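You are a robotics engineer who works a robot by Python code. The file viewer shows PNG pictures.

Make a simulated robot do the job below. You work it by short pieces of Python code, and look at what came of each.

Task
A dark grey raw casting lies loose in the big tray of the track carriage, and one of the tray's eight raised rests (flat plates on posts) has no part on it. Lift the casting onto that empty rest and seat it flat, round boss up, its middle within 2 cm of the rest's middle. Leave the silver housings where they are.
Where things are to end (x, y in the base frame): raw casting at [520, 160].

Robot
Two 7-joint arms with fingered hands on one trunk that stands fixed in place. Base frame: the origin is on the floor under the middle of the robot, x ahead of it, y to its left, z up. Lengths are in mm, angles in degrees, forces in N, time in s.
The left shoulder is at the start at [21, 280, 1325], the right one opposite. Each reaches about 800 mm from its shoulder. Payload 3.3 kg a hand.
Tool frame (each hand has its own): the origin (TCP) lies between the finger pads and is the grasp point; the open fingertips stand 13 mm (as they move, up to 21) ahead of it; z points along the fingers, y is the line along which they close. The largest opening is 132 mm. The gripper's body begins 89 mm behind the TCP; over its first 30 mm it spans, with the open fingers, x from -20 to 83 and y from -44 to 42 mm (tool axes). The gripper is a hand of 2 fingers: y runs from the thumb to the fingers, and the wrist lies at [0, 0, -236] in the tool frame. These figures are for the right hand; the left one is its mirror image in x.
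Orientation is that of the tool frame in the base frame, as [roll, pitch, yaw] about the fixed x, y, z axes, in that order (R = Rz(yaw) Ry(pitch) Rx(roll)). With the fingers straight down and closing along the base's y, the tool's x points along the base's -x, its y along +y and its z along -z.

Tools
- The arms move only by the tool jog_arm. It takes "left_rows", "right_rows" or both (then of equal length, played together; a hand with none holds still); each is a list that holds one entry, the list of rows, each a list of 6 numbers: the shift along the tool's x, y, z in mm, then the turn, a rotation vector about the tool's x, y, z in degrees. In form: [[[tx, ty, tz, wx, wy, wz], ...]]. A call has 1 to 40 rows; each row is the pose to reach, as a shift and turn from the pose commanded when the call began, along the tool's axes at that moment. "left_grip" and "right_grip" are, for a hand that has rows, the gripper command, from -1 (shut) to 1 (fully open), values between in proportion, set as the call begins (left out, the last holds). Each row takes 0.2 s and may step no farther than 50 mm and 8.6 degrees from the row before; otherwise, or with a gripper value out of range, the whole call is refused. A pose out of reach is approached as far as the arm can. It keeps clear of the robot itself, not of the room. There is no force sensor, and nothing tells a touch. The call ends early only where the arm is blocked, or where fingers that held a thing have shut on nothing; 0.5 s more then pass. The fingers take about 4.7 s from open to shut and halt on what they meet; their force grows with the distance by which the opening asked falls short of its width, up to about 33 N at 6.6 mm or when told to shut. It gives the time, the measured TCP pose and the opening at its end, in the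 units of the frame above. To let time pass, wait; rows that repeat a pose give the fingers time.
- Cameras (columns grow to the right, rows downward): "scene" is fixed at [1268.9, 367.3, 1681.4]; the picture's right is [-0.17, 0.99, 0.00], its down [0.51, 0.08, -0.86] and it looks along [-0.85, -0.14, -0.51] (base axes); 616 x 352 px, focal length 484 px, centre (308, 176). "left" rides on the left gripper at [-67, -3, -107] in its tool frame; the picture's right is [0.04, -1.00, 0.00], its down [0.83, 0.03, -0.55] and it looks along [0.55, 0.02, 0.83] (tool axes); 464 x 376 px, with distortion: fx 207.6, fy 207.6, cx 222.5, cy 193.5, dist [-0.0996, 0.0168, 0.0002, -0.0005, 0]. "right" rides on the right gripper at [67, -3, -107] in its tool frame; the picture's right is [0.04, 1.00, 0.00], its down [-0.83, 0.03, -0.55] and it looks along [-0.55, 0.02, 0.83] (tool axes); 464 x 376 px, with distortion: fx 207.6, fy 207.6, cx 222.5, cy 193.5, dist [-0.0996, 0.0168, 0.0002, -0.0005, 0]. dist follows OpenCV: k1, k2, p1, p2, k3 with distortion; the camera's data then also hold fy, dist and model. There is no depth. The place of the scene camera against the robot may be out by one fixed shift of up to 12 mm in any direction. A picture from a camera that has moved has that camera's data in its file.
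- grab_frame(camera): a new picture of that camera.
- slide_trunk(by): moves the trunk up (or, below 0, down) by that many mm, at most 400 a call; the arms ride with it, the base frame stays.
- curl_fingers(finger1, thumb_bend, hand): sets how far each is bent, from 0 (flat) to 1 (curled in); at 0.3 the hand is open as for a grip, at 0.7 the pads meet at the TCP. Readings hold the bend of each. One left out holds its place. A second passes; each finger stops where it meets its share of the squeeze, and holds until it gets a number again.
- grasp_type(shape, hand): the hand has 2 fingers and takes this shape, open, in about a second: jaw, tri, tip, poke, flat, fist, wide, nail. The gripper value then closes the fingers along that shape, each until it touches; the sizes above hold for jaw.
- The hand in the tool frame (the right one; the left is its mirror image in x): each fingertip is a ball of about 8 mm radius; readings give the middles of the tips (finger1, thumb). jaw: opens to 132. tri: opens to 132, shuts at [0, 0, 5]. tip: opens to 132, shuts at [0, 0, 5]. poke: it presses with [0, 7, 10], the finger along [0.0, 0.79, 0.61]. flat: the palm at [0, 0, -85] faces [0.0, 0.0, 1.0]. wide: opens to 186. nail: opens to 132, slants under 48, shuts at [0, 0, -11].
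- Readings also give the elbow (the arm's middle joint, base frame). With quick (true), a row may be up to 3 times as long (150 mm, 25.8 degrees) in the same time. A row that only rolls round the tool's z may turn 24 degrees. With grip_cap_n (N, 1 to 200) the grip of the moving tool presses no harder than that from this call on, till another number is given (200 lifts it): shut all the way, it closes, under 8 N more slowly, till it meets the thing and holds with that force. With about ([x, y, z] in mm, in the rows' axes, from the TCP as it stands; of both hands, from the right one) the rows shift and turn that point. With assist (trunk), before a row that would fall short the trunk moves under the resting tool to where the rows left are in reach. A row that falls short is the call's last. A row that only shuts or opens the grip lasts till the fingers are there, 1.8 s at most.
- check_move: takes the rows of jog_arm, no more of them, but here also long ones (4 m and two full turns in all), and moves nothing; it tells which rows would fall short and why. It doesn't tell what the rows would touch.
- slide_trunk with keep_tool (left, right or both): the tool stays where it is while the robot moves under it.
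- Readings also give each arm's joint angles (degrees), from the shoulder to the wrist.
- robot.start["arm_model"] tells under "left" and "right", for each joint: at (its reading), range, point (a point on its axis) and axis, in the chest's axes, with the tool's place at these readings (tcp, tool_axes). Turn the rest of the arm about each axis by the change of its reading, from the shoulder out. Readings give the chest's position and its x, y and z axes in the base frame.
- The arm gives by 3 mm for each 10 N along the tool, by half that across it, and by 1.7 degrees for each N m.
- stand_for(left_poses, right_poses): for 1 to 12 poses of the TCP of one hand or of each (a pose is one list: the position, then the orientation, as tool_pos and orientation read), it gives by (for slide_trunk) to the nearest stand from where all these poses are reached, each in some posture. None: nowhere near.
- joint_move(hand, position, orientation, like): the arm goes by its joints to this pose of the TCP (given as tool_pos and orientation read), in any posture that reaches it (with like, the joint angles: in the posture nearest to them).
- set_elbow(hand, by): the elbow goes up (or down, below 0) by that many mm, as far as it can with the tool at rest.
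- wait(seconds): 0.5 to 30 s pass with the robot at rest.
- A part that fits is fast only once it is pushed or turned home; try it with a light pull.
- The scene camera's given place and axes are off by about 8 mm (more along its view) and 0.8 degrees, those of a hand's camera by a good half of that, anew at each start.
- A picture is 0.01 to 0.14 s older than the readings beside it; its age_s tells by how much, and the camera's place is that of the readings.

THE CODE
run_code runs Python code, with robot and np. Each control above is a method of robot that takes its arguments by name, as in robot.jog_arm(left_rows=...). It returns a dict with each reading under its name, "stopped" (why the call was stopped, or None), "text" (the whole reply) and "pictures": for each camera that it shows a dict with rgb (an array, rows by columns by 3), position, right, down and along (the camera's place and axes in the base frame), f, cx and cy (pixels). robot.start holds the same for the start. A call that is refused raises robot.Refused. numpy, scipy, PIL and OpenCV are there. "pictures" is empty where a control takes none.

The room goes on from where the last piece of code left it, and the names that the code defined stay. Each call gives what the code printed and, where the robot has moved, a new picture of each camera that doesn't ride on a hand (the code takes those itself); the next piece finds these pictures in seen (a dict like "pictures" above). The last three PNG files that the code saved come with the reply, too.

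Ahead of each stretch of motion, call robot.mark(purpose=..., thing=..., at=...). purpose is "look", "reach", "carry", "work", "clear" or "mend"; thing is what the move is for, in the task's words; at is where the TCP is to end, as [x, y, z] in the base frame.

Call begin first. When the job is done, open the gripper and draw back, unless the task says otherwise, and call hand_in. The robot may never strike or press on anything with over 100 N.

Request:
begin()

```text
The code runs in /workdir/runs/start0.
clock: 0.0
left_tool_pos: [348.0, 373.3, 1237.7]
left_orientation: [-179.9, -0.2, -179.9]
left_width: 132.0
left_shape: jaw
left_bend: [0.3, 0.3]
left_fingertips: [[-0.4, 73.5, 5.2], [0.1, -74.3, 4.6]]
left_joint angles: [143.7, -19.6, 116.4, 104.0, 72.5, 46.7, -79.8]
left_elbow: [200.7, 207.0, 1546.9]
right_tool_pos: [282.1, 42.8, 1319.3]
right_orientation: [-179.9, 0.0, -179.9]
right_width: 131.7
right_shape: jaw
right_bend: [0.3, 0.3]
right_fingertips: [[0.3, 75.0, 5.6], [0.4, -74.2, 5.6]]
right_joint angles: [165.5, -18.6, -133.2, 77.5, 6.9, 78.8, 146.3]
right_elbow: [107.0, -169.6, 1580.5]
trunk travel left (down, up): [-606.0, 155.0]
chest position: [4.1, 1.3, 1323.6]
chest axes: [[1.0, 0.0, -0.0073], [0.0, 1.0, -0.0013], [0.0073, 0.0013, 1.0]]
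at 0 s; pictures: scene
```

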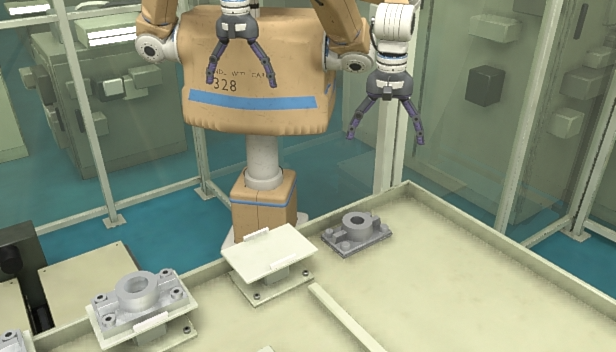

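```python
from PIL import Image
import cv2
print(robot.start.keys())
S=robot.start['pictures']['scene']
print({k:v for k,v in S.items() if k!='rgb'})
Image.fromarray(S['rgb']).crop((200,170,440,330)).resize((1440,960),Image.BICUBIC).save('s.png')
P={}
for c in ['left','right']:
    r=robot.grab_frame(camera=c);P[c]=r['pictures'][c]
    print({k:v for k,v in P[c].items() if k!='rgb'})
    Image.fromarray(P[c]['rgb']).resize((1392,1128),Image.BICUBIC).save(c+'.png')
print(robot.start['arm_model'])
```

```text
dict_keys(['stopped', 'text', 'clock', 'left_tool_pos', 'left_orientation', 'left_width', 'left_shape', 'left_bend', 'left_fingertips', 'left_joint angles', 'left_elbow', 'right_tool_pos', 'right_orientation', 'right_width', 'right_shape', 'right_bend', 'right_fingertips', 'right_joint angles', 'right_elbow', 'trunk travel left (down, up)', 'chest position', 'chest axes', 'pictures', 'arm_model'])
{'position': array([1268.9,  367.3, 1681.4]), 'right': array([-0.1651,  0.9863,  0.    ]), 'down': array([ 0.5064,  0.0847, -0.8581]), 'along': array([-0.8463, -0.1416, -0.5135]), 'f': 483.6, 'cx': 308.0, 'cy': 176.0, 'age_s': 0.128}
{'position': array([ 415.6,  371.8, 1343.5]), 'right': array([-0.0421, -0.9991, -0.001 ]), 'down': array([-0.8314,  0.0345,  0.5546]), 'along': array([-0.5541,  0.0242, -0.8322]), 'f': 207.6, 'cx': 222.5, 'cy': 193.5, 'fy': 207.6, 'dist': array([-0.0996,  0.0168,  0.0002, -0.0005,  0.    ]), 'model': 'radial', 'age_s': 0.103}
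{'position': array([ 213.6,   41.7, 1426.7]), 'right': array([-3.990e-02,  9.992e-01, -1.000e-04]), 'down': array([0.8333, 0.0334, 0.5517]), 'along': array([ 0.5513,  0.0219, -0.834 ]), 'f': 207.6, 'cx': 222.5, 'cy': 193.5, 'fy': 207.6, 'dist': array([-0.0996,  0.0168,  0.0002, -0.0005,  0.    ]), 'model': 'radial', 'age_s': 0.124}
{'left': {'at': [143.72, -19.65, 116.4, 104.04, 72.48, 46.71, -79.81], 'range': [[-66.0, 170.0], [-23.0, 147.0], [-147.0, 147.0], [2.0, 144.0], [-84.0, 84.0], [-115.0, 115.0], [-172.0, 172.0]], 'point': [[16.3, 212.5, 1.2], [16.3, 278.5, 1.3], [64.8, 249.1, 67.7], [193.1, 204.2, 222.2], [288.5, 379.0, 203.0], [339.6, 370.0, 154.9], [340.1, 370.1, 99.9]], 'axis': [[0.0, -1.0, -0.0013], [-0.8078, -0.0008, 0.5895], [-0.5552, 0.3372, -0.7603], [-0.6354, 0.4179, 0.6493], [-0.6688, 0.1224, -0.7333], [0.1767, 0.9843, 0.0031], [-0.0084, -0.0017, 1.0]], 'slides': [False, False, False, False, False, False, False], 'tcp': [341.6, 370.4, -81.4], 'tool_axes': [[-1.0, -0.0001, -0.0084], [-0.0002, 1.0, 0.0017], [0.0084, 0.0017, -1.0]]}, 'right': {'at': [165.48, -18.56, -133.17, 77.52, 6.88, 78.79, 146.3], 'range': [[-66.0, 170.0], [-23.0, 147.0], [-147.0, 147.0], [2.0, 144.0], [-84.0, 84.0], [-115.0, 115.0], [-172.0, 172.0]], 'point': [[16.3, -215.9, 0.7], [16.3, -281.9, 0.6], [36.8, -254.2, 80.8], [101.9, -170.0, 257.0], [231.7, -18.1, 248.0], [270.4, 39.7, 234.6], [270.9, 39.8, 179.7]], 'axis': [[0.0, -1.0, -0.0013], [0.9688, 0.0003, -0.248], [0.2351, 0.3172, 0.9187], [-0.7605, 0.6486, -0.0293], [0.0988, 0.1602, 0.9821], [-0.8319, 0.5548, -0.0068], [0.0092, 0.0015, -1.0]], 'slides': [False, False, False, False, False, False, False], 'tcp': [272.6, 40.1, -1.7], 'tool_axes': [[-1.0, 0.0001, -0.0092], [0.0, 1.0, 0.0015], [0.0092, 0.0015, -1.0]]}}
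at 0 s; pictures: s.png, left.png, right.png
```

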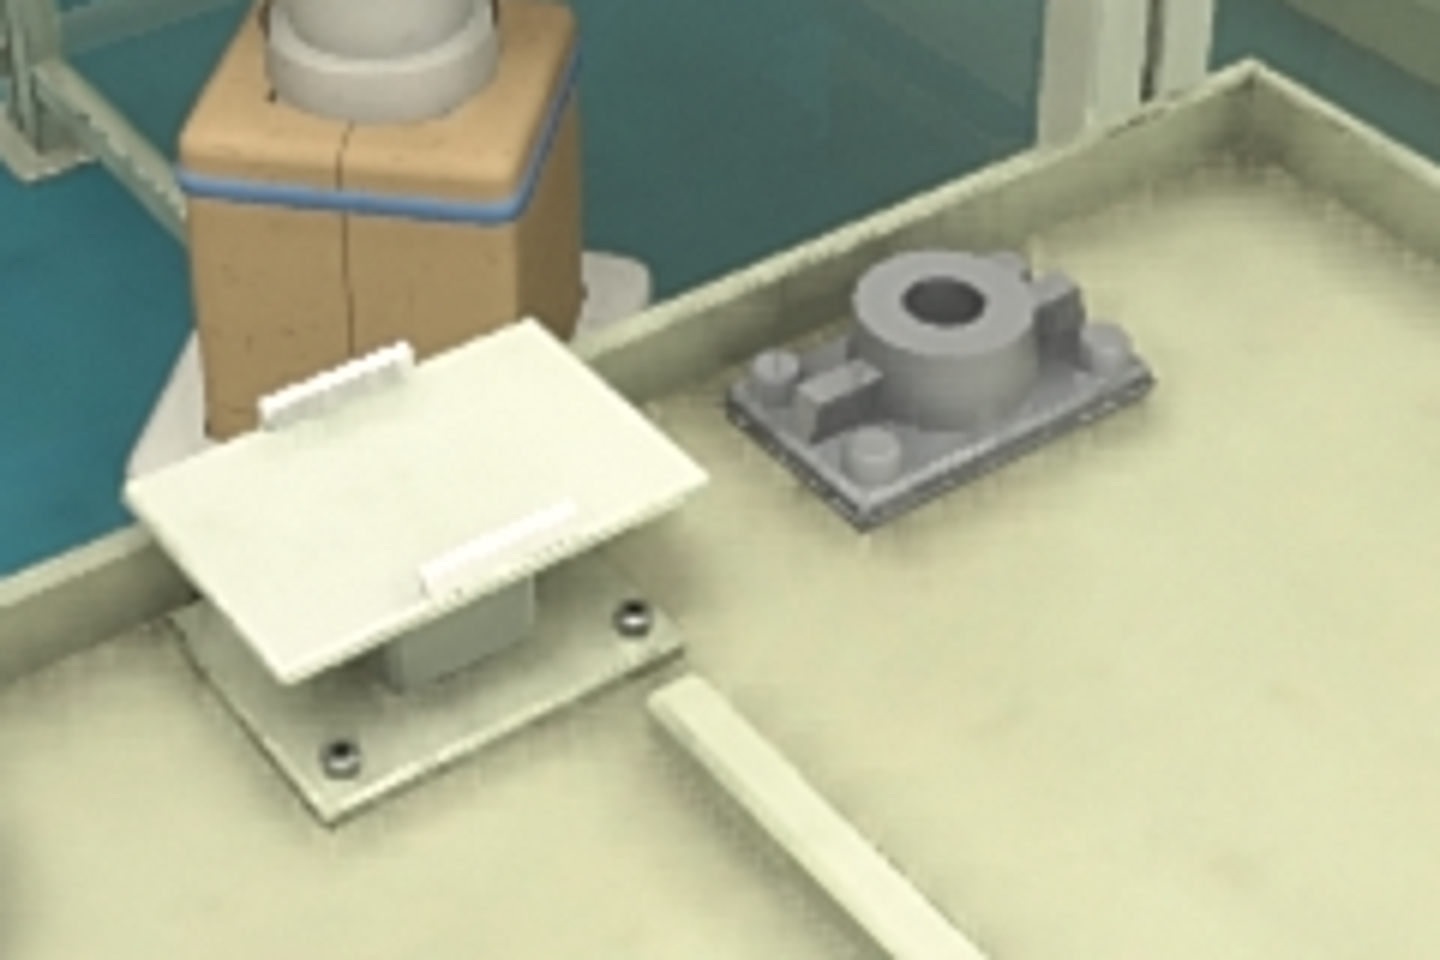

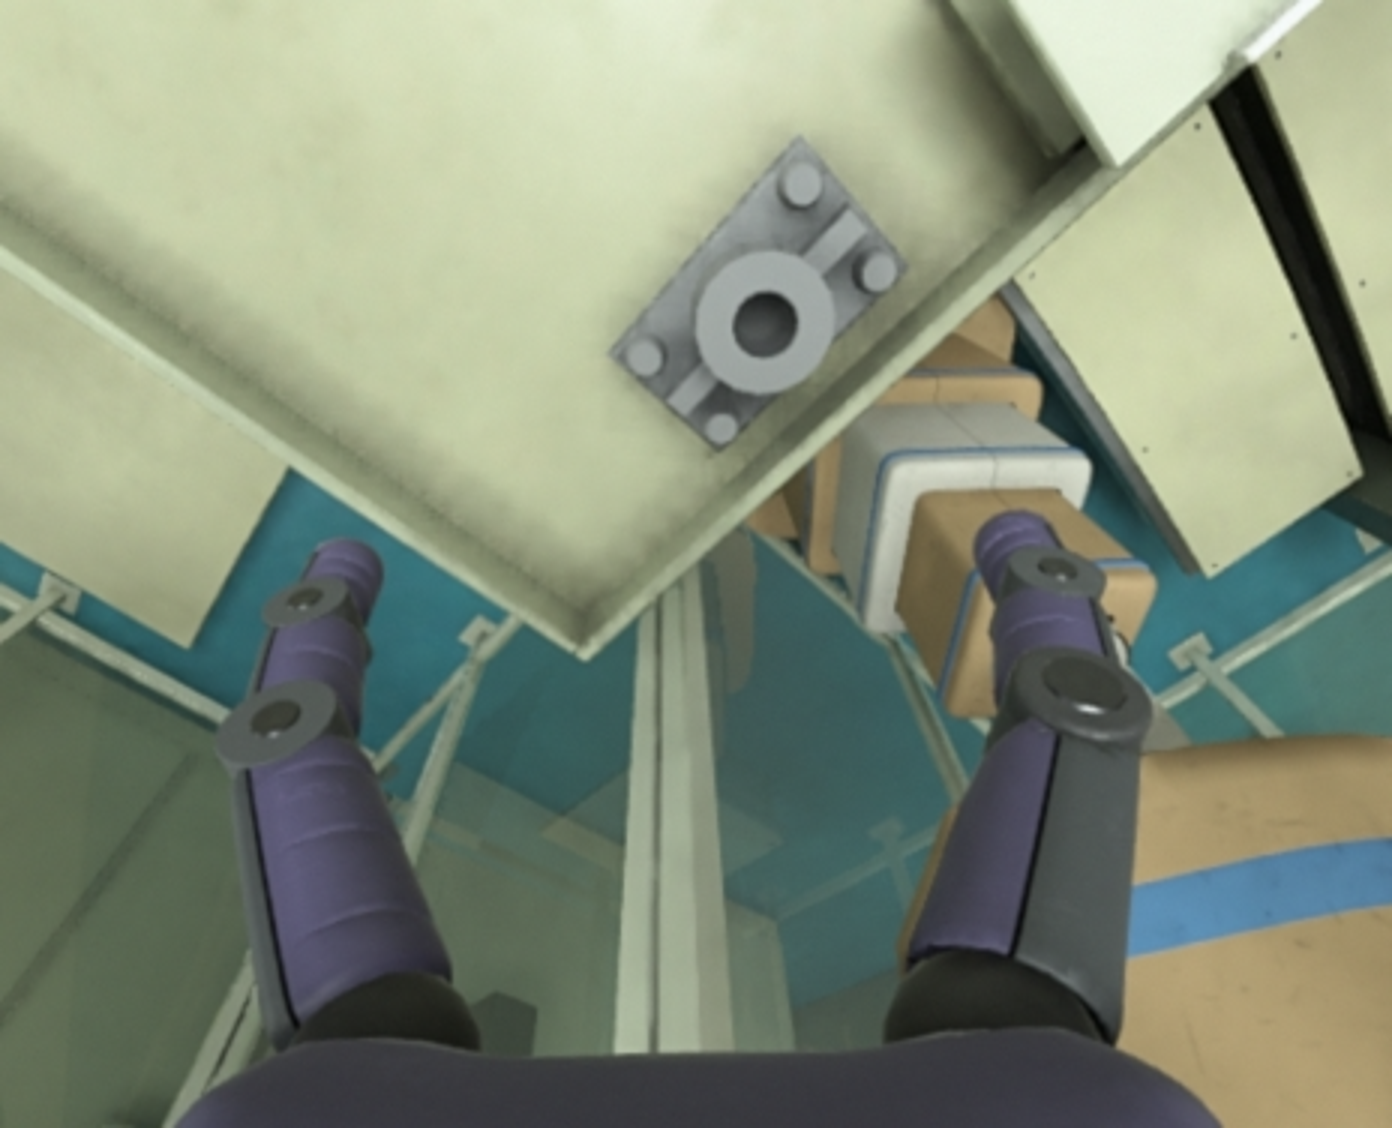

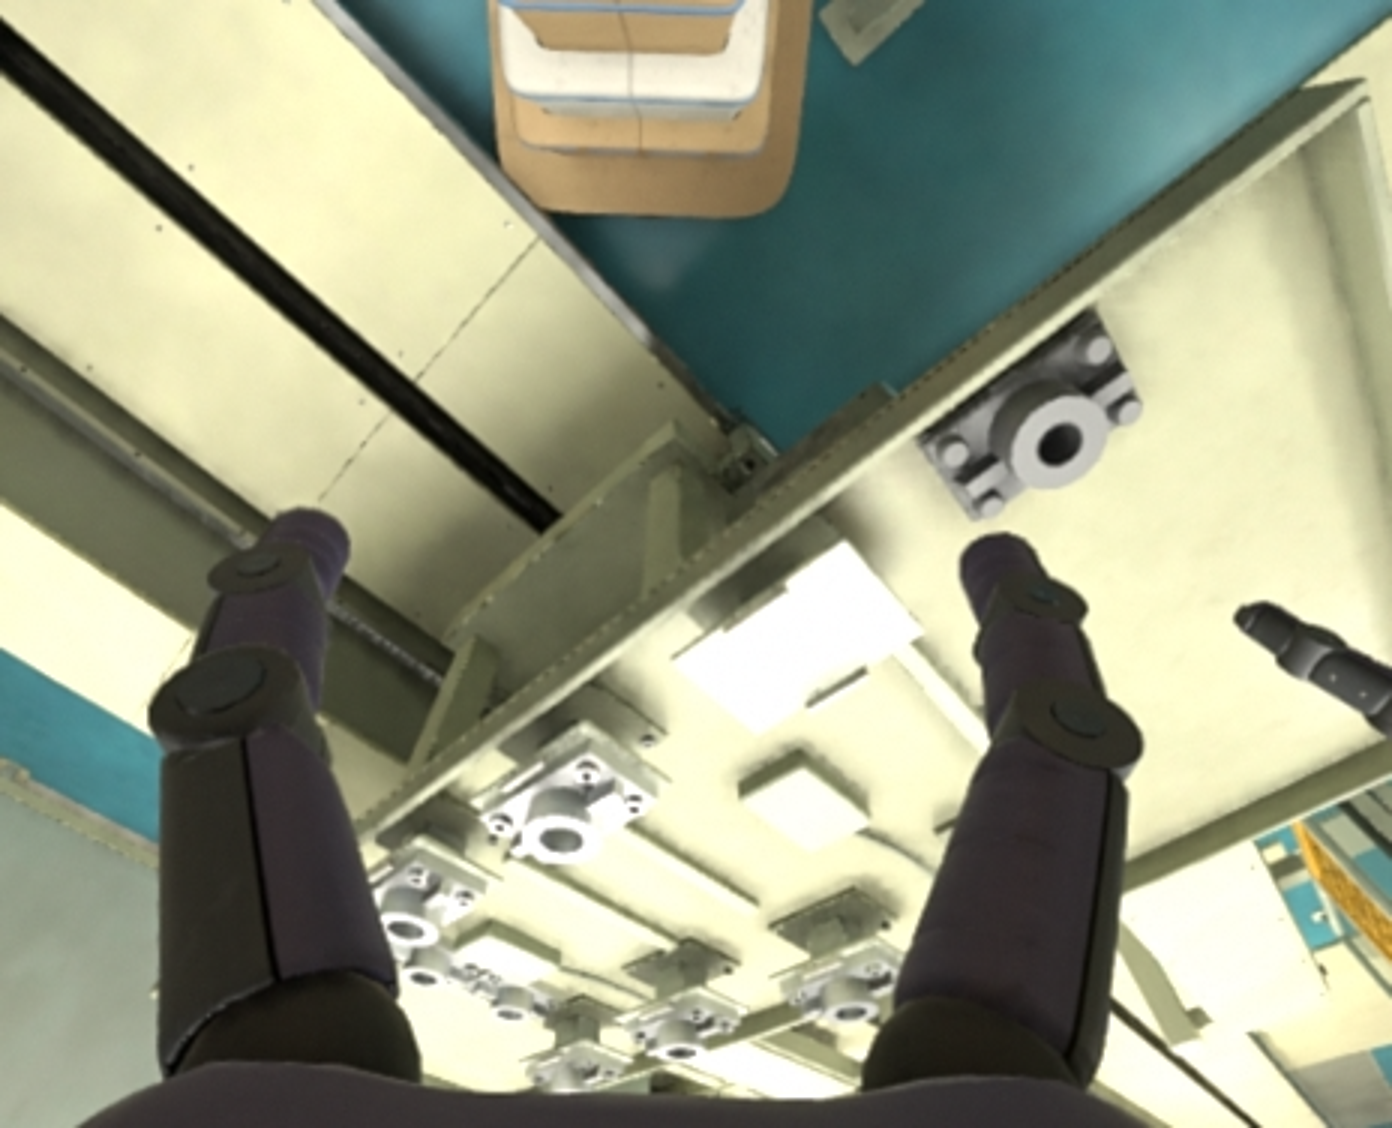

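```python
np.set_printoptions(precision=1,suppress=True)
def ray(p,u,v):
    if 'dist' in p:
        K=np.array([[p['f'],0,p['cx']],[0,p['fy'],p['cy']],[0,0,1]])
        x,y=cv2.undistortPoints(np.array([[[u,v]]],float),K,np.array(p['dist']))[0,0]
    else: x,y=(u-p['cx'])/p['f'],(v-p['cy'])/p['f']
    d=p['along']+x*p['right']+y*p['down']
    return np.array(p['position']),d/np.linalg.norm(d)
def proj(p,X):
    X=np.atleast_2d(X)-p['position']
    c=np.stack([X@p['right'],X@p['down'],X@p['along']],1)
    K=np.array([[p['f'],0,p['cx']],[0,p.get('fy',p['f']),p['cy']],[0,0,1]])
    return cv2.projectPoints(c,np.zeros(3),np.zeros(3),K,np.array(p.get('dist',np.zeros(5))))[0][:,0]
def tri(rs):
    A=sum(np.eye(3)-np.outer(d,d) for o,d in rs);b=sum((np.eye(3)-np.outer(d,d))@o for o,d in rs)
    X=np.linalg.solve(A,b)
    return X,[round(float(np.linalg.norm(np.cross(X-o,d))),1) for o,d in rs]
def onz(r,z):
    o,d=r;return o+d*(z-o[2])/d[2]
rs_=lambda X,Y: ray(S,200+X/6,170+Y/6)
rl=lambda X,Y: ray(P['left'],X/3-.5,Y/3-.5)
rr=lambda X,Y: ray(P['right'],X/3-.5,Y/3-.5)
print('boss',tri([rs_(943,300),rl(765,324),rr(1059,444)]),tri([rl(765,324),rr(1059,444)]))
print('pinA',tri([rs_(874,447),rl(800,184),rr(989,506)]))
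print('pinB',tri([rs_(776,364),rl(878,272),rr(954,455)]))
print('pinC',tri([rs_(1107,338),rl(645,358),rr(1129,410)]))
print('pinD',tri([rs_(1007,262),rl(721,429),rr(1099,349)]))
print('cornA',tri([rs_(866,510),rl(800,135),rr(976,520)]))
print('cornB',tri([rs_(728,392),rl(908,268),rr(920,440)]))
print('cornC',tri([rs_(1153,370),rl(610,353)]))
print('rest1',tri([rs_(530,320),rl(1117,166),rr(845,541)]))
print('rest2',tri([rs_(708,473),rr(922,633)]))
print('rest3',tri([rs_(288,677),rr(757,733)]))
print('rest4',tri([rs_(126,488),rr(674,659)]))
print('tray corner',tri([rs_(1250,62),rl(585,657),rr(1366,82)]))
```

```text
boss (array([ 353.2,  327.6, 1018.2]), [2.0, 1.5, 2.0]) (array([ 353.1,  326.2, 1019.1]), [1.3, 1.3])
pinA (array([415.8, 307.5, 992.4]), [2.7, 2.1, 3.9])
pinB (array([374.2, 265.1, 994.8]), [2.7, 2.0, 3.8])
pinC (array([332. , 391.1, 992.4]), [2.8, 2.4, 1.2])
pinD (array([290.1, 348.9, 994.4]), [3.0, 2.1, 1.9])
cornA (array([436.5, 307.2, 979.4]), [2.6, 1.1, 2.3])
cornB (array([372.1, 244.5, 976.5]), [4.5, 1.3, 3.5])
cornC (array([331.2, 411.3, 978.2]), [1.7, 1.7])
rest1 (array([ 424.3,  178.9, 1042.7]), [3.0, 2.4, 4.1])
rest2 (array([ 505.5,  257.1, 1045.3]), [3.3, 3.3])
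rest3 (array([ 622.4,  140.4, 1043.8]), [4.5, 4.5])
rest4 (array([ 540.7,   61.9, 1042.4]), [3.3, 3.3])
tray corner (array([ 124.6,  448.5, 1001.4]), [2.2, 3.5, 2.0])
at 0 s; pictures: none, as the robot has not moved
```

```python
def grab(c,n=4):
    ims=[]
    for i in range(n):
        p=robot.grab_frame(camera=c)['pictures'][c];ims.append(p['rgb'].astype(float))
    p=dict(p);p['rgb']=np.clip(np.mean(ims,0),0,255).astype(np.uint8);return p
def crop(p,box,s,name,lines=(),gamma=1):
    a=(255*(p['rgb']/255.)**gamma).astype(np.uint8)
    im=np.array(Image.fromarray(a).crop(box).resize(((box[2]-box[0])*s,(box[3]-box[1])*s),Image.LANCZOS))
    for L in lines:
        uv=proj(p,np.array(L,float))+(0.5 if 'dist' in p else 0)
        q=((uv-np.array(box[:2]))*s*16).astype(np.int32)
        cv2.polylines(im,[q],True,(255,0,0),1,cv2.LINE_AA,4)
    Image.fromarray(im).save(name)
S0=grab('scene');L0=grab('left');R0=grab('right')
crop(S0,(215,200,400,315),8,'s.png',gamma=1.6)
crop(L0,(190,30,320,160),8,'left.png')
crop(R0,(210,90,400,260),7,'right.png',gamma=1.6)
```

```text
at 0 s; pictures: s.png, left.png, right.png
```

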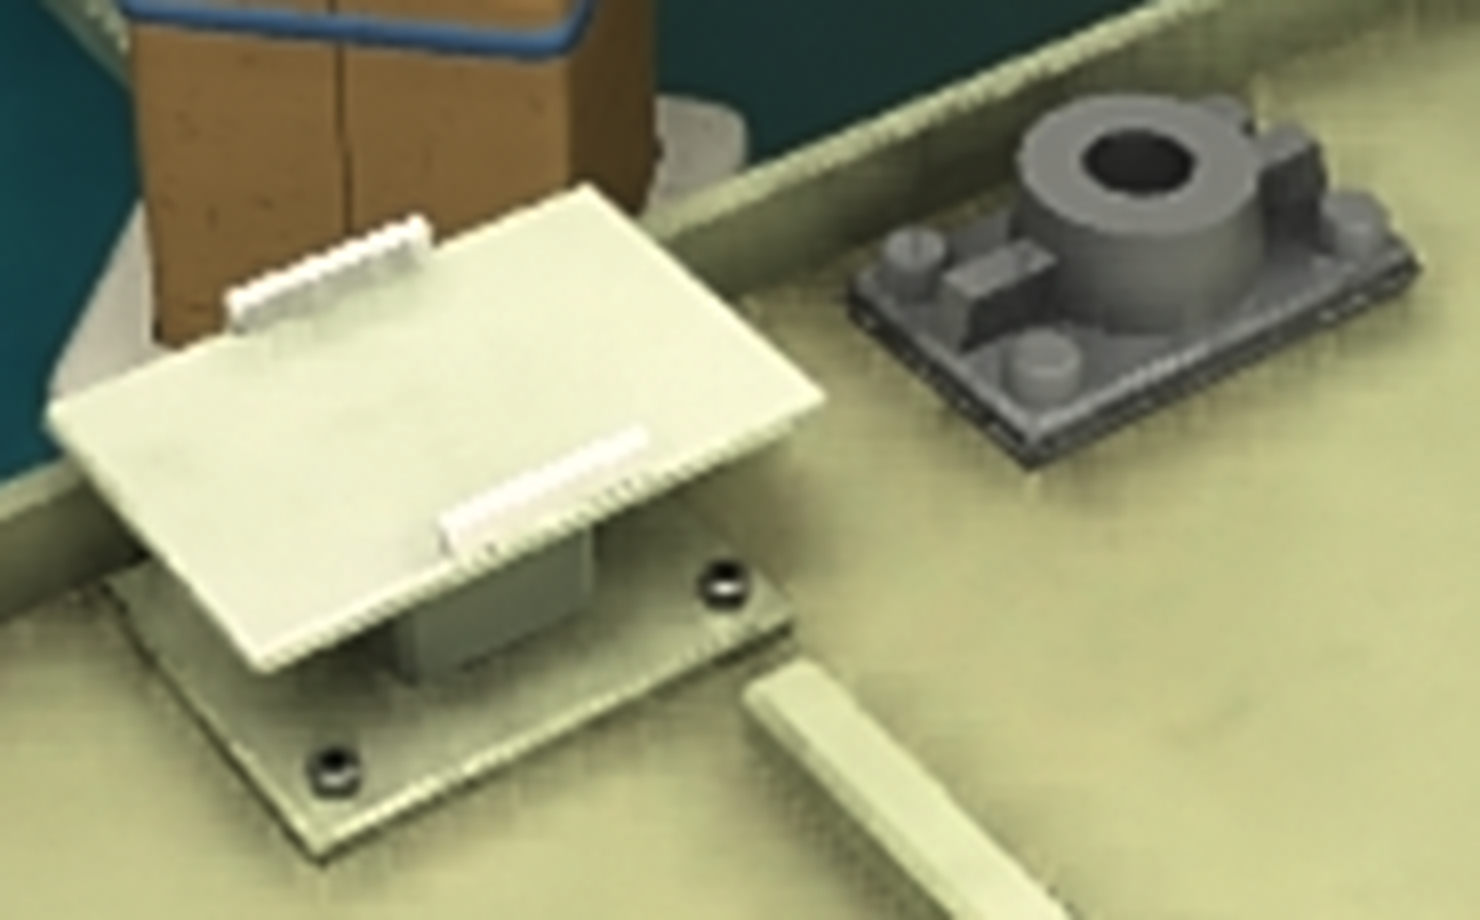

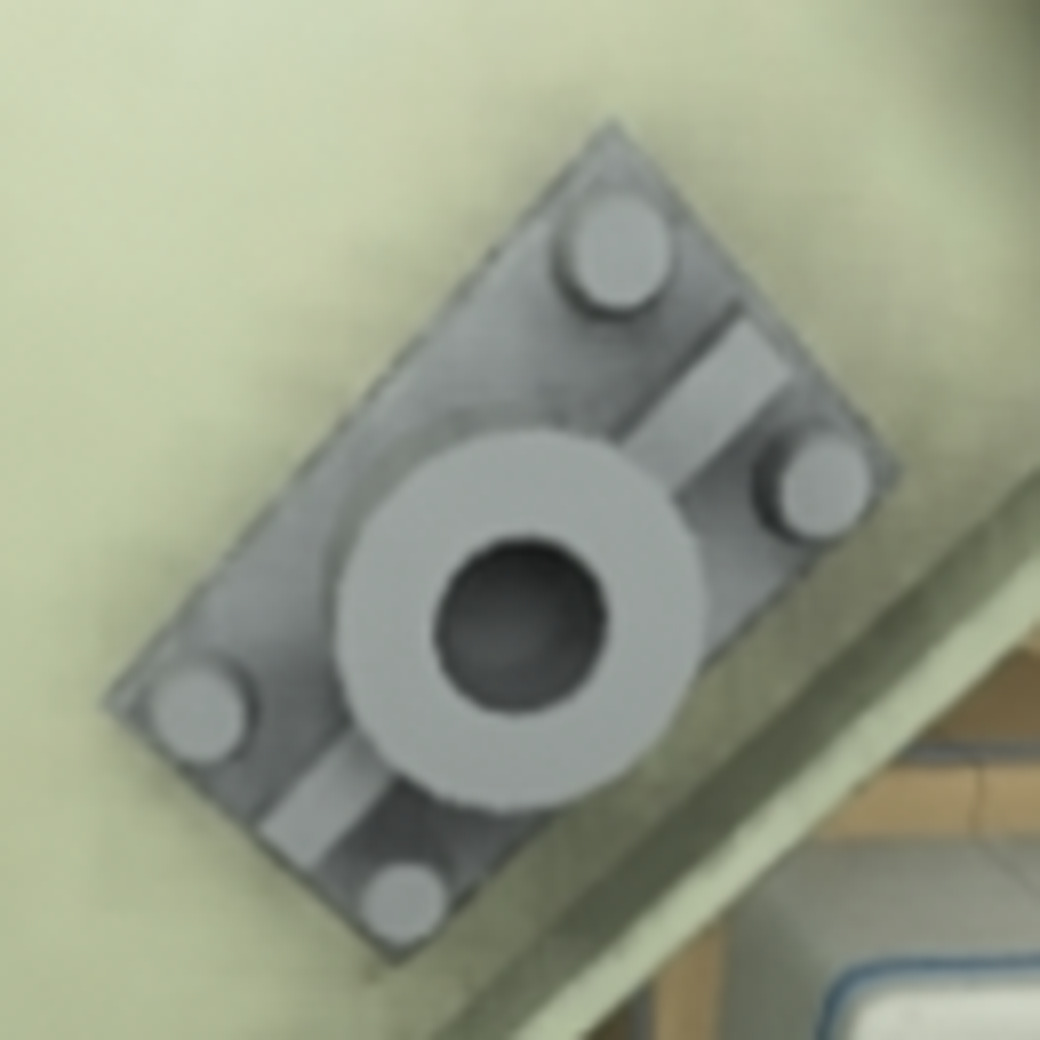

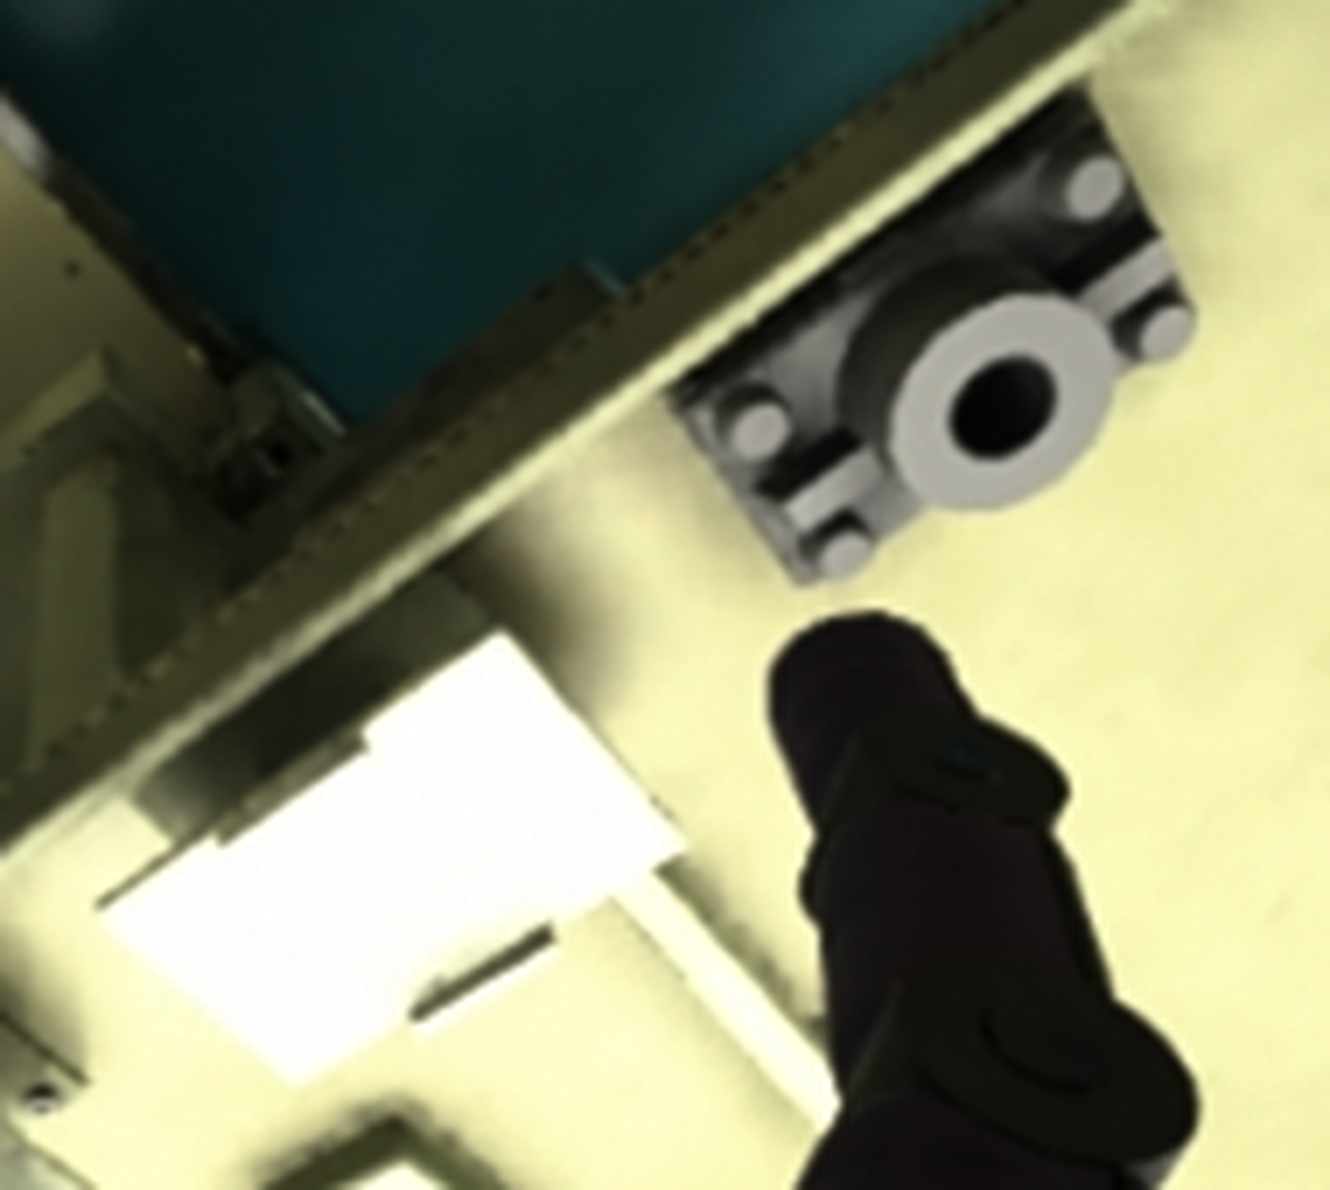

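```python
from scipy.spatial.transform import Rotation as Rot
from scipy.optimize import least_squares
s8=lambda X,Y: ray(S0,215+X/8,200+Y/8)
l8=lambda X,Y: ray(L0,190+X/8-.5,30+Y/8-.5)
r7=lambda X,Y: ray(R0,210+X/7-.5,90+Y/7-.5)
c=onz(l8(521,626),1018.5);print(c)
for q in [(335,630),(708,610),(530,428),(505,812)]: print('r',np.linalg.norm(onz(l8(*q),1018.5)-c))
cs=onz(s8(1138,161),1018.5);print(cs,[np.linalg.norm(onz(s8(*q),1018.5)-cs) for q in [(1018,160),(1260,165)]])
pins=[onz(l8(*q),993) for q in [(620,252),(825,487),(403,902),(198,714)]];print(np.array(pins),np.mean(pins,0))
d=pins[0]+pins[1]-pins[2]-pins[3];print('ang',np.degrees(np.arctan2(d[1],d[0])))
cor=[onz(l8(*q),975) for q in [(612,115),(905,468),(395,968),(100,705)]];print(np.array(cor),[np.linalg.norm(cor[i]-cor[i-1]) for i in range(4)])
# vertical extents at the near corner
A=onz(s8(1032,435),979)
for q in [(1032,450),(1030,470)]:
    o,dd=s8(*q);t=((A-o)[:2]@dd[:2])/(dd[:2]@dd[:2]);print(o+t*dd)
B=onz(s8(1142,232),1018.5);o,dd=s8(1138,333);t=((B-o)[:2]@dd[:2])/(dd[:2]@dd[:2]);print('boss foot',o+t*dd)
n=np.array([1,1,0])/2**.5;a=np.array([1,-1,0])/2**.5
rs4=np.array([onz(s8(*q),1044) for q in [(587,183),(827,396),(258,662),(46,412)]]);print(rs4,rs4.mean(0),rs4@n,rs4@a)
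rr4=np.array([onz(r7(*q),1044) for q in [(500,631),(690,847),(298,1085),(100,910)]]);print(rr4,rr4.mean(0),rr4@n,rr4@a)
print('lip foot',[onz(r7(*q),1044)@n for q in [(410,1012),(547,925)]],[onz(s8(*q),1044)@n for q in [(240,330),(432,248),(455,555)]])
print('lip top',[onz(s8(*q),1054)@n for q in [(232,298),(422,220),(447,523),(643,430)]])
print('wall', onz(l8(760,710),1001)@n, onz(l8(760,750),1001)@n, c@n)
st=robot.start
def Rof(o): return Rot.from_euler('xyz',o,degrees=True)
def rows_to(p0,R0_,ps,Rs):
    return [[*map(float,R0_.inv().apply(np.array(p)-p0)),*map(float,(R0_.inv()*R).as_rotvec(degrees=True))] for p,R in zip(ps,Rs)]
Rg=Rof([180,0,135]);print(Rg.as_matrix())
p0=np.array(st['left_tool_pos']);Rs0=Rof(st['left_orientation'])
ps=[[353,327,1080],[353,327,998],[353,327,1110],[520,160,1110],[520,160,1075]]
print(robot.check_move(left_rows=[rows_to(p0,Rs0,ps,[Rg]*5)])['text'])
```

```text
[ 351.5  326.6 1018.5]
r 34.85893381358776
r 35.14898181080136
r 34.369550594969
r 35.597794890588105
[ 353.8  329.9 1018.5] [np.float64(34.718580710725995), np.float64(35.15452720457778)]
[[413.5 306.7 993. ]
 [371.7 264.  993. ]
 [288.8 347.  993. ]
 [331.2 389.3 993. ]] [351.3 326.7 993. ]
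ang -45.09766851052867
[[436.7 306.  975. ]
 [373.  242.1 975. ]
 [266.2 347.6 975. ]
 [329.8 411.4 975. ]] [np.float64(150.13058748627282), np.float64(90.21386138982739), np.float64(150.18658006243896), np.float64(90.10162412749706)]
[433.1 308.9 973.6]
[433.1 308.6 966.4]
boss foot [387.5 334.4 982.4]
[[ 424.4  182.  1044. ]
 [ 503.8  260.8 1044. ]
 [ 621.7  143.5 1044. ]
 [ 542.9   65.7 1044. ]] [ 523.2  163.  1044. ] [428.8 540.7 541.  430.4] [171.4 171.8 338.1 337.4]
[[ 426.1  175.  1044. ]
 [ 506.9  257.4 1044. ]
 [ 626.2  137.  1044. ]
 [ 541.6   57.9 1044. ]] [ 525.2  156.8 1044. ] [425.1 540.5 539.7 423.9] [177.6 176.4 345.9 342.1]
lip foot [np.float64(537.4339567898436), np.float64(536.2252351974929)] [np.float64(429.90318767819684), np.float64(429.08187780981774), np.float64(536.4235171390968)]
lip top [np.float64(428.44901557605664), np.float64(428.4510058684161), np.float64(535.3604100921522), np.float64(534.3334881431517)]
wall 427.8707878628113 421.48416747179874 479.4889601278024
[[-0.7  0.7  0. ]
 [ 0.7  0.7  0. ]
 [ 0.   0.  -1. ]]
left hand would fall short: row 2, 4, 5 (row 2: the arm would meet the robot's body; short by 68.0 mm and 0.0 degrees; another posture of the arm reaches the last pose; with assist the robot looks for a place from which the rows are in reach)
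left fingertips at the last pose, as now bent (base frame): [[572.0, 211.0, 1072.0], [467.0, 106.0, 1071.0]]
at 0 s; pictures: scene
```

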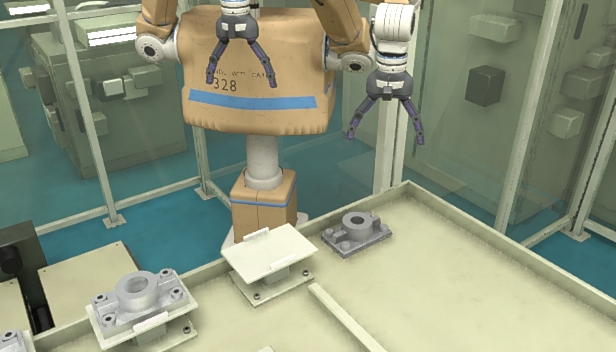

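```python
AM=st['arm_model']
def fk(h,q,chest=None,axes=None):
    m=AM[h];R=np.eye(3);t=np.zeros(3);pts=[]
    for i in range(7):
        p=np.array(m['point'][i]);ax=np.array(m['axis'][i]);ax=ax/np.linalg.norm(ax)
        pts.append(R@p+t)
        Ri=Rot.from_rotvec(ax*np.radians(q[i]-m['at'][i])).as_matrix()
        t=t+R@(p-Ri@p);R=R@Ri
    C=np.array(st['chest position'] if chest is None else chest);A=np.array(st['chest axes'] if axes is None else axes).T
    return A@(R@np.array(m['tcp'])+t)+C, A@R@np.array(m['tool_axes']).T, np.array(pts)@A.T+C
print(fk('left',st['left_joint angles']));print(fk('right',st['right_joint angles'])[2])
for yaw in [135,-45,180]:
    print(yaw,robot.stand_for(left_poses=[[*p,180,0,yaw] for p in ps])['text'])
for yaw in [135,180,90,225]:
  for k in [2,4,5]:
    print(yaw,k,robot.check_move(left_rows=[rows_to(p0,Rs0,[ps[k-1]],[Rof([180,0,yaw])])])['text'].split('\n')[0])
```

```text
(array([ 345.2,  371.7, 1239.2]), array([[-1., -0.,  0.],
       [-0.,  1., -0.],
       [-0., -0., -1.]]), array([[  20.4,  213.8, 1324.4],
       [  20.4,  279.8, 1324.4],
       [  69.4,  250.6, 1390.5],
       [ 198.9,  206. , 1544.1],
       [ 294.2,  380.8, 1523.9],
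       [ 344.9,  371.7, 1475.5],
       [ 345. ,  371.7, 1420.5]]))
[[  20.4 -214.6 1324.5]
 [  20.4 -280.6 1324.4]
 [  41.5 -252.7 1404.5]
 [ 107.8 -168.2 1580. ]
 [ 237.6  -16.3 1569.9]
 [ 276.2   41.4 1556.1]
 [ 276.3   41.4 1501.2]]
135 by: 0.0
-45 by: 0.0
180 by: 0.0
135 2 every row is in reach
135 4 left hand would fall short: row 1 (row 1: the arm would meet the robot's body; short by 170.0 mm and 25.0 degrees; another posture of the arm reaches the last pose; with assist the robot looks for a place from which the rows are in reach)
135 5 left hand would fall short: row 1 (row 1: the arm would meet the robot's body; short by 186.0 mm and 26.0 degrees; another posture of the arm reaches the last pose; with assist the robot looks for a place from which the rows are in reach)
180 2 every row is in reach
180 4 left hand would fall short: row 1 (row 1: the arm would meet the robot's body; short by 166.0 mm and 0.0 degrees; another posture of the arm reaches the last pose; with assist the robot looks for a place from which the rows are in reach)
180 5 left hand would fall short: row 1 (row 1: the arm would meet the robot's body; short by 191.0 mm and 0.0 degrees; another posture of the arm reaches the last pose; with assist the robot looks for a place from which the rows are in reach)
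90 2 left hand would fall short: row 1 (row 1: the arm would meet the robot's body; short by 13.0 mm and 5.0 degrees; another posture of the arm reaches the last pose; with assist the robot looks for a place from which the rows are in reach)
90 4 left hand would fall short: row 1 (row 1: the arm would meet the robot's body; short by 166.0 mm and 50.0 degrees; another posture of the arm reaches the last pose; with assist the robot looks for a place from which the rows are in reach)
90 5 left hand would fall short: row 1 (row 1: the arm would meet the robot's body; short by 193.0 mm and 54.0 degrees; another posture of the arm reaches the last pose; with assist the robot looks for a place from which the rows are in reach)
225 2 every row is in reach
225 4 left hand would fall short: row 1 (row 1: the arm would meet the robot's body; short by 166.0 mm and 24.0 degrees; another posture of the arm reaches the last pose; with assist the robot looks for a place from which the rows are in reach)
225 5 left hand would fall short: row 1 (row 1: the arm would meet the robot's body; short by 186.0 mm and 26.0 degrees; another posture of the arm reaches the last pose; with assist the robot looks for a place from which the rows are in reach)
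at 0 s; pictures: scene
```

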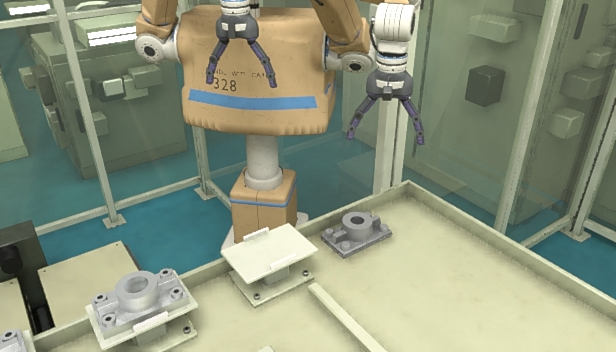

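```python
rng=np.array(AM['left']['range'])
def ik(p,R,q0,q3=None,dz=0):
    ch=np.array(st['chest position'])+[0,0,dz]
    def f(q):
        t,M,_=fk('left',q,ch)
        e=[*(t-p),*(3*Rot.from_matrix(M@R.as_matrix().T).as_rotvec(degrees=True))]
        e+=list(0.002*(q-q0))
        if q3 is not None:e.append(q[2]-q3)
        return e
    r=least_squares(f,np.clip(q0,rng[:,0]+1,rng[:,1]-1),bounds=(rng[:,0],rng[:,1]),max_nfev=60)
    return r.x,np.linalg.norm(r.fun[:6]),fk('left',r.x,ch)[2][3]
for p,R in [(p0,Rs0),(ps[0],Rg),(ps[1],Rg),(ps[4],Rg)]:
    print(p);q=np.array(st['left_joint angles'])
    for q3 in range(135,-30,-15):
        q,e,el=ik(np.array(p),R,q,q3)
        print('  ',q,round(e,1),el)
```

```text
[ 348.   373.3 1237.7]
   [154.2 -13.1 135.  106.2  48.5  52.8 -87.4] 0.0 [ 164.9  233.5 1574.6]
   [145.3 -18.1 120.  103.5  68.6  48.1 -80.4] 0.0 [ 195.   212.7 1549.4]
   [136.5 -20.8 106.2 101.1  84.   42.4 -76.1] 0.6 [ 221.   201.7 1522.5]
   [135.5 -22.9 103.5 103.8  84.   40.4 -78.4] 6.3 [ 221.6  191.9 1517.8]
   [135.1 -23.  102.4 104.8  84.   39.5 -79.9] 9.2 [ 222.4  191.5 1516.7]
   [134.7 -23.  101.3 105.8  84.   38.7 -81.3] 12.5 [ 223.3  191.6 1515.9]
   [134.4 -23.  100.3 106.8  84.   37.9 -82.7] 16.0 [ 224.1  191.7 1515. ]
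   [134.1 -23.   99.3 107.8  84.   37.2 -84. ] 19.6 [ 224.9  191.8 1514.2]
   [133.7 -23.   98.3 108.7  84.   36.4 -85.4] 23.2 [ 225.6  191.8 1513.4]
   [133.4 -23.   97.3 109.7  84.   35.8 -86.8] 26.8 [ 226.4  191.9 1512.6]
   [133.1 -23.   96.3 110.7  84.   35.1 -88.1] 30.4 [ 227.1  191.9 1511.9]
[353, 327, 1080]
   [ 131.1  -23.   135.9  116.5   50.2   22.1 -130.9] 0.8 [ 242.4  184.2 1489.3]
   [ 126.6  -23.   128.7  114.2   58.9   21.8 -130.2] 8.7 [ 253.7  186.4 1474.3]
   [ 119.3  -23.   117.8  110.4   71.7   20.5 -128.1] 18.0 [ 269.7  189.1 1447.8]
   [ 111.4  -23.   106.4  106.7   84.    17.4 -125.7] 24.3 [ 283.2  191.  1417.3]
   [ 111.1  -23.   105.9  107.2   84.    16.9 -126.4] 24.8 [ 283.5  191.1 1416.5]
   [ 110.9  -23.   105.4  107.8   84.    16.4 -127.2] 25.6 [ 283.8  191.2 1415.7]
   [ 110.7  -23.   104.9  108.3   84.    15.9 -127.8] 26.6 [ 284.1  191.2 1414.9]
   [ 110.5  -23.   104.4  108.8   84.    15.5 -128.5] 27.7 [ 284.4  191.3 1414.1]
   [ 110.2  -23.   103.9  109.2   84.    15.1 -129.1] 29.1 [ 284.7  191.3 1413.3]
   [ 110.   -23.   103.4  109.6   84.    14.7 -129.6] 30.6 [ 285.   191.4 1412.5]
   [ 109.8  -23.   103.   110.    84.    14.4 -130.1] 32.2 [ 285.3  191.4 1411.7]
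[353, 327, 998]
   [ 116.   -23.   135.6  113.2   49.8    9.3 -128.9] 0.5 [ 277.5  184.3 1426.2]
   [ 111.7  -23.   128.3  111.    58.4    8.8 -128.5] 8.4 [ 284.3  186.5 1409.4]
   [ 104.7  -23.   117.4  107.1   70.7    7.1 -126.7] 17.6 [ 292.7  189.2 1381.1]
   [  95.9  -23.   104.3  102.4   84.     3.4 -123.7] 24.5 [ 298.5  191.3 1344.9]
   [  95.5  -23.   103.8  102.1   84.     3.2 -123.4] 24.9 [ 298.6  191.3 1343.4]
   [  95.2  -23.   103.4  101.8   84.     3.1 -123.2] 25.5 [ 298.7  191.4 1341.8]
   [  94.8  -23.   102.9  101.4   84.     3.  -122.9] 26.4 [ 298.9  191.4 1340.1]
   [  94.4  -23.   102.4  101.    84.     2.8 -122.6] 27.6 [ 299.   191.5 1338.4]
   [  93.9  -23.   101.9  100.6   84.     2.7 -122.2] 29.0 [ 299.1  191.5 1336.5]
   [  93.5  -23.   101.4  100.1   84.     2.5 -121.8] 30.6 [ 299.2  191.6 1334.6]
   [  93.   -23.   100.9   99.6   84.     2.4 -121.3] 32.5 [ 299.2  191.6 1332.5]
[520, 160, 1075]
   [102.9 -16.2 136.3  27.4  79.   42.9 -55.9] 4.1 [ 303.1  217.4 1366.7]
   [102.  -19.4 122.6  28.   84.   29.8 -52.6] 7.8 [ 300.1  205.6 1367.2]
   [102.  -23.  115.6  33.4  84.   22.6 -54.9] 11.1 [ 295.1  189.5 1369.1]
   [101.  -23.  113.   32.4  84.   20.  -54.3] 14.6 [ 295.8  190.  1365.5]
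   [ 99.7 -23.  109.6  30.8  84.   17.  -53.1] 20.3 [ 296.6  190.6 1360.9]
   [ 97.9 -23.  104.4  28.   84.   12.7 -50.6] 28.8 [ 297.6  191.3 1354.3]
   [ 90.9 -20.1  29.3   2.   84.  -62.  -20.6] 20.2 [ 298.4  192.9 1352.1]
   [ 90.1 -20.8  20.1   2.   84.  -70.5 -19.2] 13.0 [ 296.1  185.5 1350.3]
   [ 89.4 -21.4  11.7   2.   84.  -77.9 -18.2] 7.6 [ 294.1  179.2 1347.9]
   [ 87.9 -21.1  -0.1   2.   74.3 -89.2  -8.2] 0.1 [ 293.   175.  1341.4]
   [  82.2  -19.8  -15.    10.8   76.1 -102.5   -9.1] 0.0 [ 293.   174.1 1313.4]
at 0 s; pictures: none, as the robot has not moved
```

```python
rs=np.random.RandomState(0)
def marg(q): return np.min(np.minimum(q-rng[:,0],rng[:,1]-q))
for yaw in [135,-45]:
  for p in [ps[1],ps[4]]:
    sols=[]
    for i in range(40):
        q,e,el=ik(np.array(p),Rof([180,0,yaw]),rs.uniform(rng[:,0],rng[:,1]))
        if e<0.5: sols.append((q[2],q,el))
    print(yaw,p)
    last=-999
    for k,q,el in sorted(sols,key=lambda s:s[0]):
        if k-last>4: print('  ',q,round(marg(q)),el);last=k
```

```text
135 [353, 327, 998]
   [ 107.9   46.  -121.9  111.5  -68.     4.5 -162. ] 10 [ 234.2  472.5 1376.5]
   [  96.8   49.  -104.8  110.   -79.3    0.7 -164.5] 5 [ 231.4  481.7 1341.4]
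   [  91.7   49.6  -97.1  109.3  -84.    -1.1 -165.4] 0 [ 230.4  483.4 1326.2]
   [ -55.9  147.    27.8  113.9  -41.8   10.7 -155.2] 0 [ 243.2  427.3 1443.5]
   [ 116.3  -23.   136.   113.4   49.3    9.3 -128.9] 0 [ 277.1  184.2 1427.1]
135 [520, 160, 1075]
   [ 109.1   -8.4 -144.5   43.7  -57.9   52.9 -166.3] 2 [ 298.2  221.2 1394.9]
   [  77.1  -16.4  -28.5   20.6   75.3 -115.    -6.3] 0 [ 294.4  184.8 1285.8]
   [ 83.6 -20.4 -11.3   8.6  75.9 -99.2  -9.2] 3 [ 292.8  173.3 1320.3]
   [ 87.9 -21.1  -0.1   2.   74.2 -89.2  -8.1] 0 [ 293.   175.  1341.3]
   [ 85.5  -6.1   4.6   6.1 -75.4 -95.3 126. ] 4 [ 311.5  251.3 1328.4]
   [  82.2   -7.1   12.4   11.6  -76.1 -103.6  126. ] 8 [ 311.1  249.9 1311. ]
   [  79.6   -8.5   18.2   16.3  -76.  -110.1  125. ] 5 [ 309.7  245.7 1297.2]
   [104.1 -14.6 147.   30.   71.7  52.4 -62.3] 0 [ 303.4  221.2 1369.7]
-45 [353, 327, 998]
   [  97.8   48.9 -106.2  110.1  -78.4    1.    15.7] 6 [ 231.5  481.3 1344.2]
   [ 91.7  49.6 -97.1 109.3 -84.   -1.1  14.6] 0 [ 230.4  483.4 1326.2]
   [-55.9 147.   27.8 113.9 -41.8  10.7  24.8] 0 [ 243.1  427.3 1443.6]
   [-60.7 141.3  38.  113.1 -51.9   8.7  22.1] 5 [ 239.4  448.1 1420.7]
   [116.3 -23.  136.  113.4  49.3   9.3  51.1] 0 [ 277.1  184.2 1427.1]
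   [121.9 -16.6 147.  114.3  37.   11.5  47.7] 0 [ 274.1  211.5 1453.1]
-45 [520, 160, 1075]
   [ 108.6   -8.6 -143.8   42.6  -59.5   52.7   12.1] 3 [ 298.5  220.1 1392.7]
   [  79.1  -18.   -23.6   16.4   76.1 -110.4  172. ] 0 [ 293.7  179.2 1296.6]
   [  82.9  -20.1  -13.1    9.7   76.1 -100.8  170.7] 1 [ 292.9  173.6 1316.9]
   [ 87.7  -5.9  -0.2   2.6 -74.4 -90.1 -54.7] 1 [ 311.   250.  1339.5]
   [ 84.8  -6.2   6.2   7.2 -75.6 -97.  -53.9] 5 [ 311.6  251.3 1324.9]
   [104.1 -14.6 147.   30.   71.7  52.4 117.7] 0 [ 303.4  221.3 1369.7]
at 0 s; pictures: none, as the robot has not moved
```

```python
def Rt(t,yaw=135): return Rof([180,0,yaw])*Rot.from_euler('y',-t,degrees=True)
print(Rt(20).as_matrix().round(2).tolist())
q_s=np.array(st['left_joint angles'])
def best(p,R,dz=0):
    q=q_s.copy();b=(-1,None,None)
    for q3 in range(146,90,-3):
        q,e,el=ik(np.array(p),R,q,q3,dz)
        if e<0.3 and marg(q)>b[0]: b=(round(marg(q),1),q,el)
    return b
for t in [10,15,20,25,30]:
    print('tilt',t)
    for p in [ps[1],ps[2],ps[4]]: print('   ',*best(p,Rt(t)))
    print(robot.check_move(left_rows=[rows_to(p0,Rs0,ps,[Rt(t)]*5)])['text'].split('\n')[0])
```

```text
[[-0.66, 0.71, 0.24], [0.66, 0.71, -0.24], [-0.34, 0.0, -0.94]]
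tilt 10
    8.0 [ 117.8  -15.   137.   119.    51.9    0.2 -139.9] [ 283.9  223.1 1438.3]
    7.4 [ 139.7  -15.6  137.   122.7   49.6   19.5 -140. ] [ 221.9  220.1 1527.9]
    -1 None None
left hand would fall short: row 4, 5 (row 4: the arm would meet the robot's body; short by 173.0 mm and 0.0 degrees; another posture of the arm reaches the last pose; with assist the robot looks for a place from which the rows are in reach)
tilt 15
    10.8 [ 115.8  -12.2  134.   120.9   57.9   -4.3 -145.3] [ 289.5  238.1 1431.3]
    10.0 [ 140.9  -11.2  137.   125.4   49.9   15.9 -144.9] [ 220.   242.3 1535. ]
    -1 None None
left hand would fall short: row 4, 5 (row 4: the arm would meet the robot's body; short by 151.0 mm and 0.0 degrees; another posture of the arm reaches the last pose; with assist the robot looks for a place from which the rows are in reach)
tilt 20
    13.9 [ 113.2   -9.1  131.   122.1   64.8   -8.2 -151.2] [ 295.5  255.  1420.8]
    13.0 [ 139.8   -8.2  134.   127.6   54.2   12.4 -149.7] [ 224.   258.6 1533.4]
    -1 None None
left hand would fall short: row 4, 5 (row 4: the arm would meet the robot's body; short by 120.0 mm and 0.0 degrees; another posture of the arm reaches the last pose; with assist the robot looks for a place from which the rows are in reach)
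tilt 25
    14.0 [ 112.    -3.9  131.   123.    68.9  -10.6 -158. ] [ 298.4  281.4 1415.6]
    14.8 [ 136.    -6.6  128.   129.2   63.1    9.  -154.5] [ 236.4  268.4 1521.4]
    -1 None None
left hand would fall short: row 4, 5 (row 4: the arm would meet the robot's body; short by 95.0 mm and 0.0 degrees; another posture of the arm reaches the last pose; with assist the robot looks for a place from which the rows are in reach)
tilt 30
    7.3 [ 110.3    1.4  131.   123.2   73.7  -12.3 -164.7] [ 299.8  308.1 1406.4]
    12.0 [ 133.7   -2.9  125.   130.6   68.9    6.6 -160. ] [ 243.6  288.  1513.3]
    -1 None None
left hand would fall short: row 4, 5 (row 4: the arm would meet the robot's body; short by 79.0 mm and 0.0 degrees; another posture of the arm reaches the last pose; with assist the robot looks for a place from which the rows are in reach)
at 0 s; pictures: scene
```

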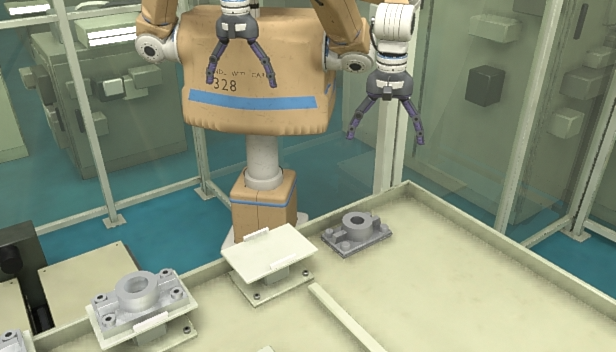

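```python
import time
for t,sh in [(10,173),(15,151),(20,120),(25,95),(30,79)]:
    p=np.array([520,160,1110])-a*sh
    print(t,*ik(p,Rt(t),q_s,144))
t0=time.time()
for yaw in [135,120,105,90]:
  for t in [20,30,40,50]:
    o=[]
    for p in [ps[1],(ps[2]+np.array(ps[3]))/2,ps[4]]:
        q,e,el=ik(np.array(p),Rt(t,yaw),q_s,142);o.append(f"{q.round().astype(int)} {e:.0f}")
    print(yaw,t,*o)
print(time.time()-t0)
```

```text
10 [ 138.   -19.3  144.   112.7   49.7   21.4 -126.1] 0.0001456187789771883 [ 225.8  199.2 1516.5]
15 [ 137.   -18.8  144.   112.1   52.4   16.9 -125.4] 0.00015041824262190608 [ 229.5  201.8 1513.5]
20 [ 135.   -19.3  144.   109.7   55.7   12.  -122.6] 0.00014953301742628373 [ 235.7  199.4 1505.4]
25 [ 133.1  -19.3  144.   108.3   58.3    6.8 -121.5] 0.00015461695765115035 [ 241.5  199.4 1498.3]
30 [ 131.6  -18.4  144.   108.4   60.4    1.4 -122.8] 0.00016774504475586507 [ 246.9  203.6 1493.1]
135 20 [ 120   -2  142  123   51   -6 -154] 0 [ 134  -21  142  109   58   11 -122] 0 [120 -23 146  78  56  15 -97] 4
135 30 [ 119   10  142  124   58   -9 -167] 0 [ 134  -15  142  116   61    2 -132] 0 [ 121  -23  145   89   58    0 -106] 2
135 40 [ 112   15  138  120   72   -9 -172] 10 [ 131   -7  142  120   66   -6 -144] 0 [ 118  -23  142   96   64  -15 -114] 0
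135 50 [ 104   21  137  112   84   -7 -172] 23 [ 126    2  142  122   75  -12 -158] 0 [ 114  -18  142   99   71  -27 -125] 0
120 20 [ 120    1  142  118   52    2 -166] 0 [ 132  -16  142  103   61   17 -134] 0 [ 116  -21  142   71   63   17 -107] 0
120 30 [ 116    9  139  115   62    2 -172] 4 [ 131   -9  142  107   65   11 -143] 0 [ 116  -18  142   79   66    5 -116] 0
120 40 [ 108   14  135  107   78    3 -172] 13 [ 128   -1  142  109   70    6 -152] 0 [ 114  -14  142   83   71   -5 -124] 0
120 50 [ 102   25  140   97   84    7 -172] 20 [ 124    7  142  109   78    2 -160] 0 [ 110   -9  142   84   77  -13 -132] 0
105 20 [ 116   -2  138  110   58   10 -172] 6 [ 129  -13  142   96   65   23 -145] 0 [ 112  -15  142   59   70   23 -115] 0
105 30 [ 110    6  134  102   72   12 -172] 12 [ 127   -5  142   97   70   20 -150] 0 [ 111  -11  142   63   73   14 -121] 0
105 40 [ 103   15  134   92   83   13 -172] 13 [ 124    3  142   95   76   17 -154] 0 [ 108   -6  142   63   78    6 -126] 0
105 50 [ 101   28  144   84   84   20 -172] 13 [ 118   10  143   91   84   14 -157] 0 [ 103   -1  143   60   84   -1 -130] 0
90 20 [ 109   -5  130   97   71   17 -172] 18 [ 126  -10  142   88   69   30 -153] 0 [ 102   -6  142   31   82   31 -111] 0
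90 30 [ 104    7  131   86   80   20 -172] 16 [ 122   -2  142   83   76   28 -154] 0 [ 101   -2  143   33   84   23 -116] 2
90 40 [ 102   18  139   78   84   25 -172] 12 [ 118    6  143   77   84   27 -153] 1 [ 100    2  147   39   84   18 -124] 8
90 50 [ 100   27  147   74   84   30 -172] 11 [ 117   12  147   80   84   25 -158] 13 [ 101    2  147   48   84   10 -132] 21
0.8025813102722168
at 0 s; pictures: none, as the robot has not moved
```

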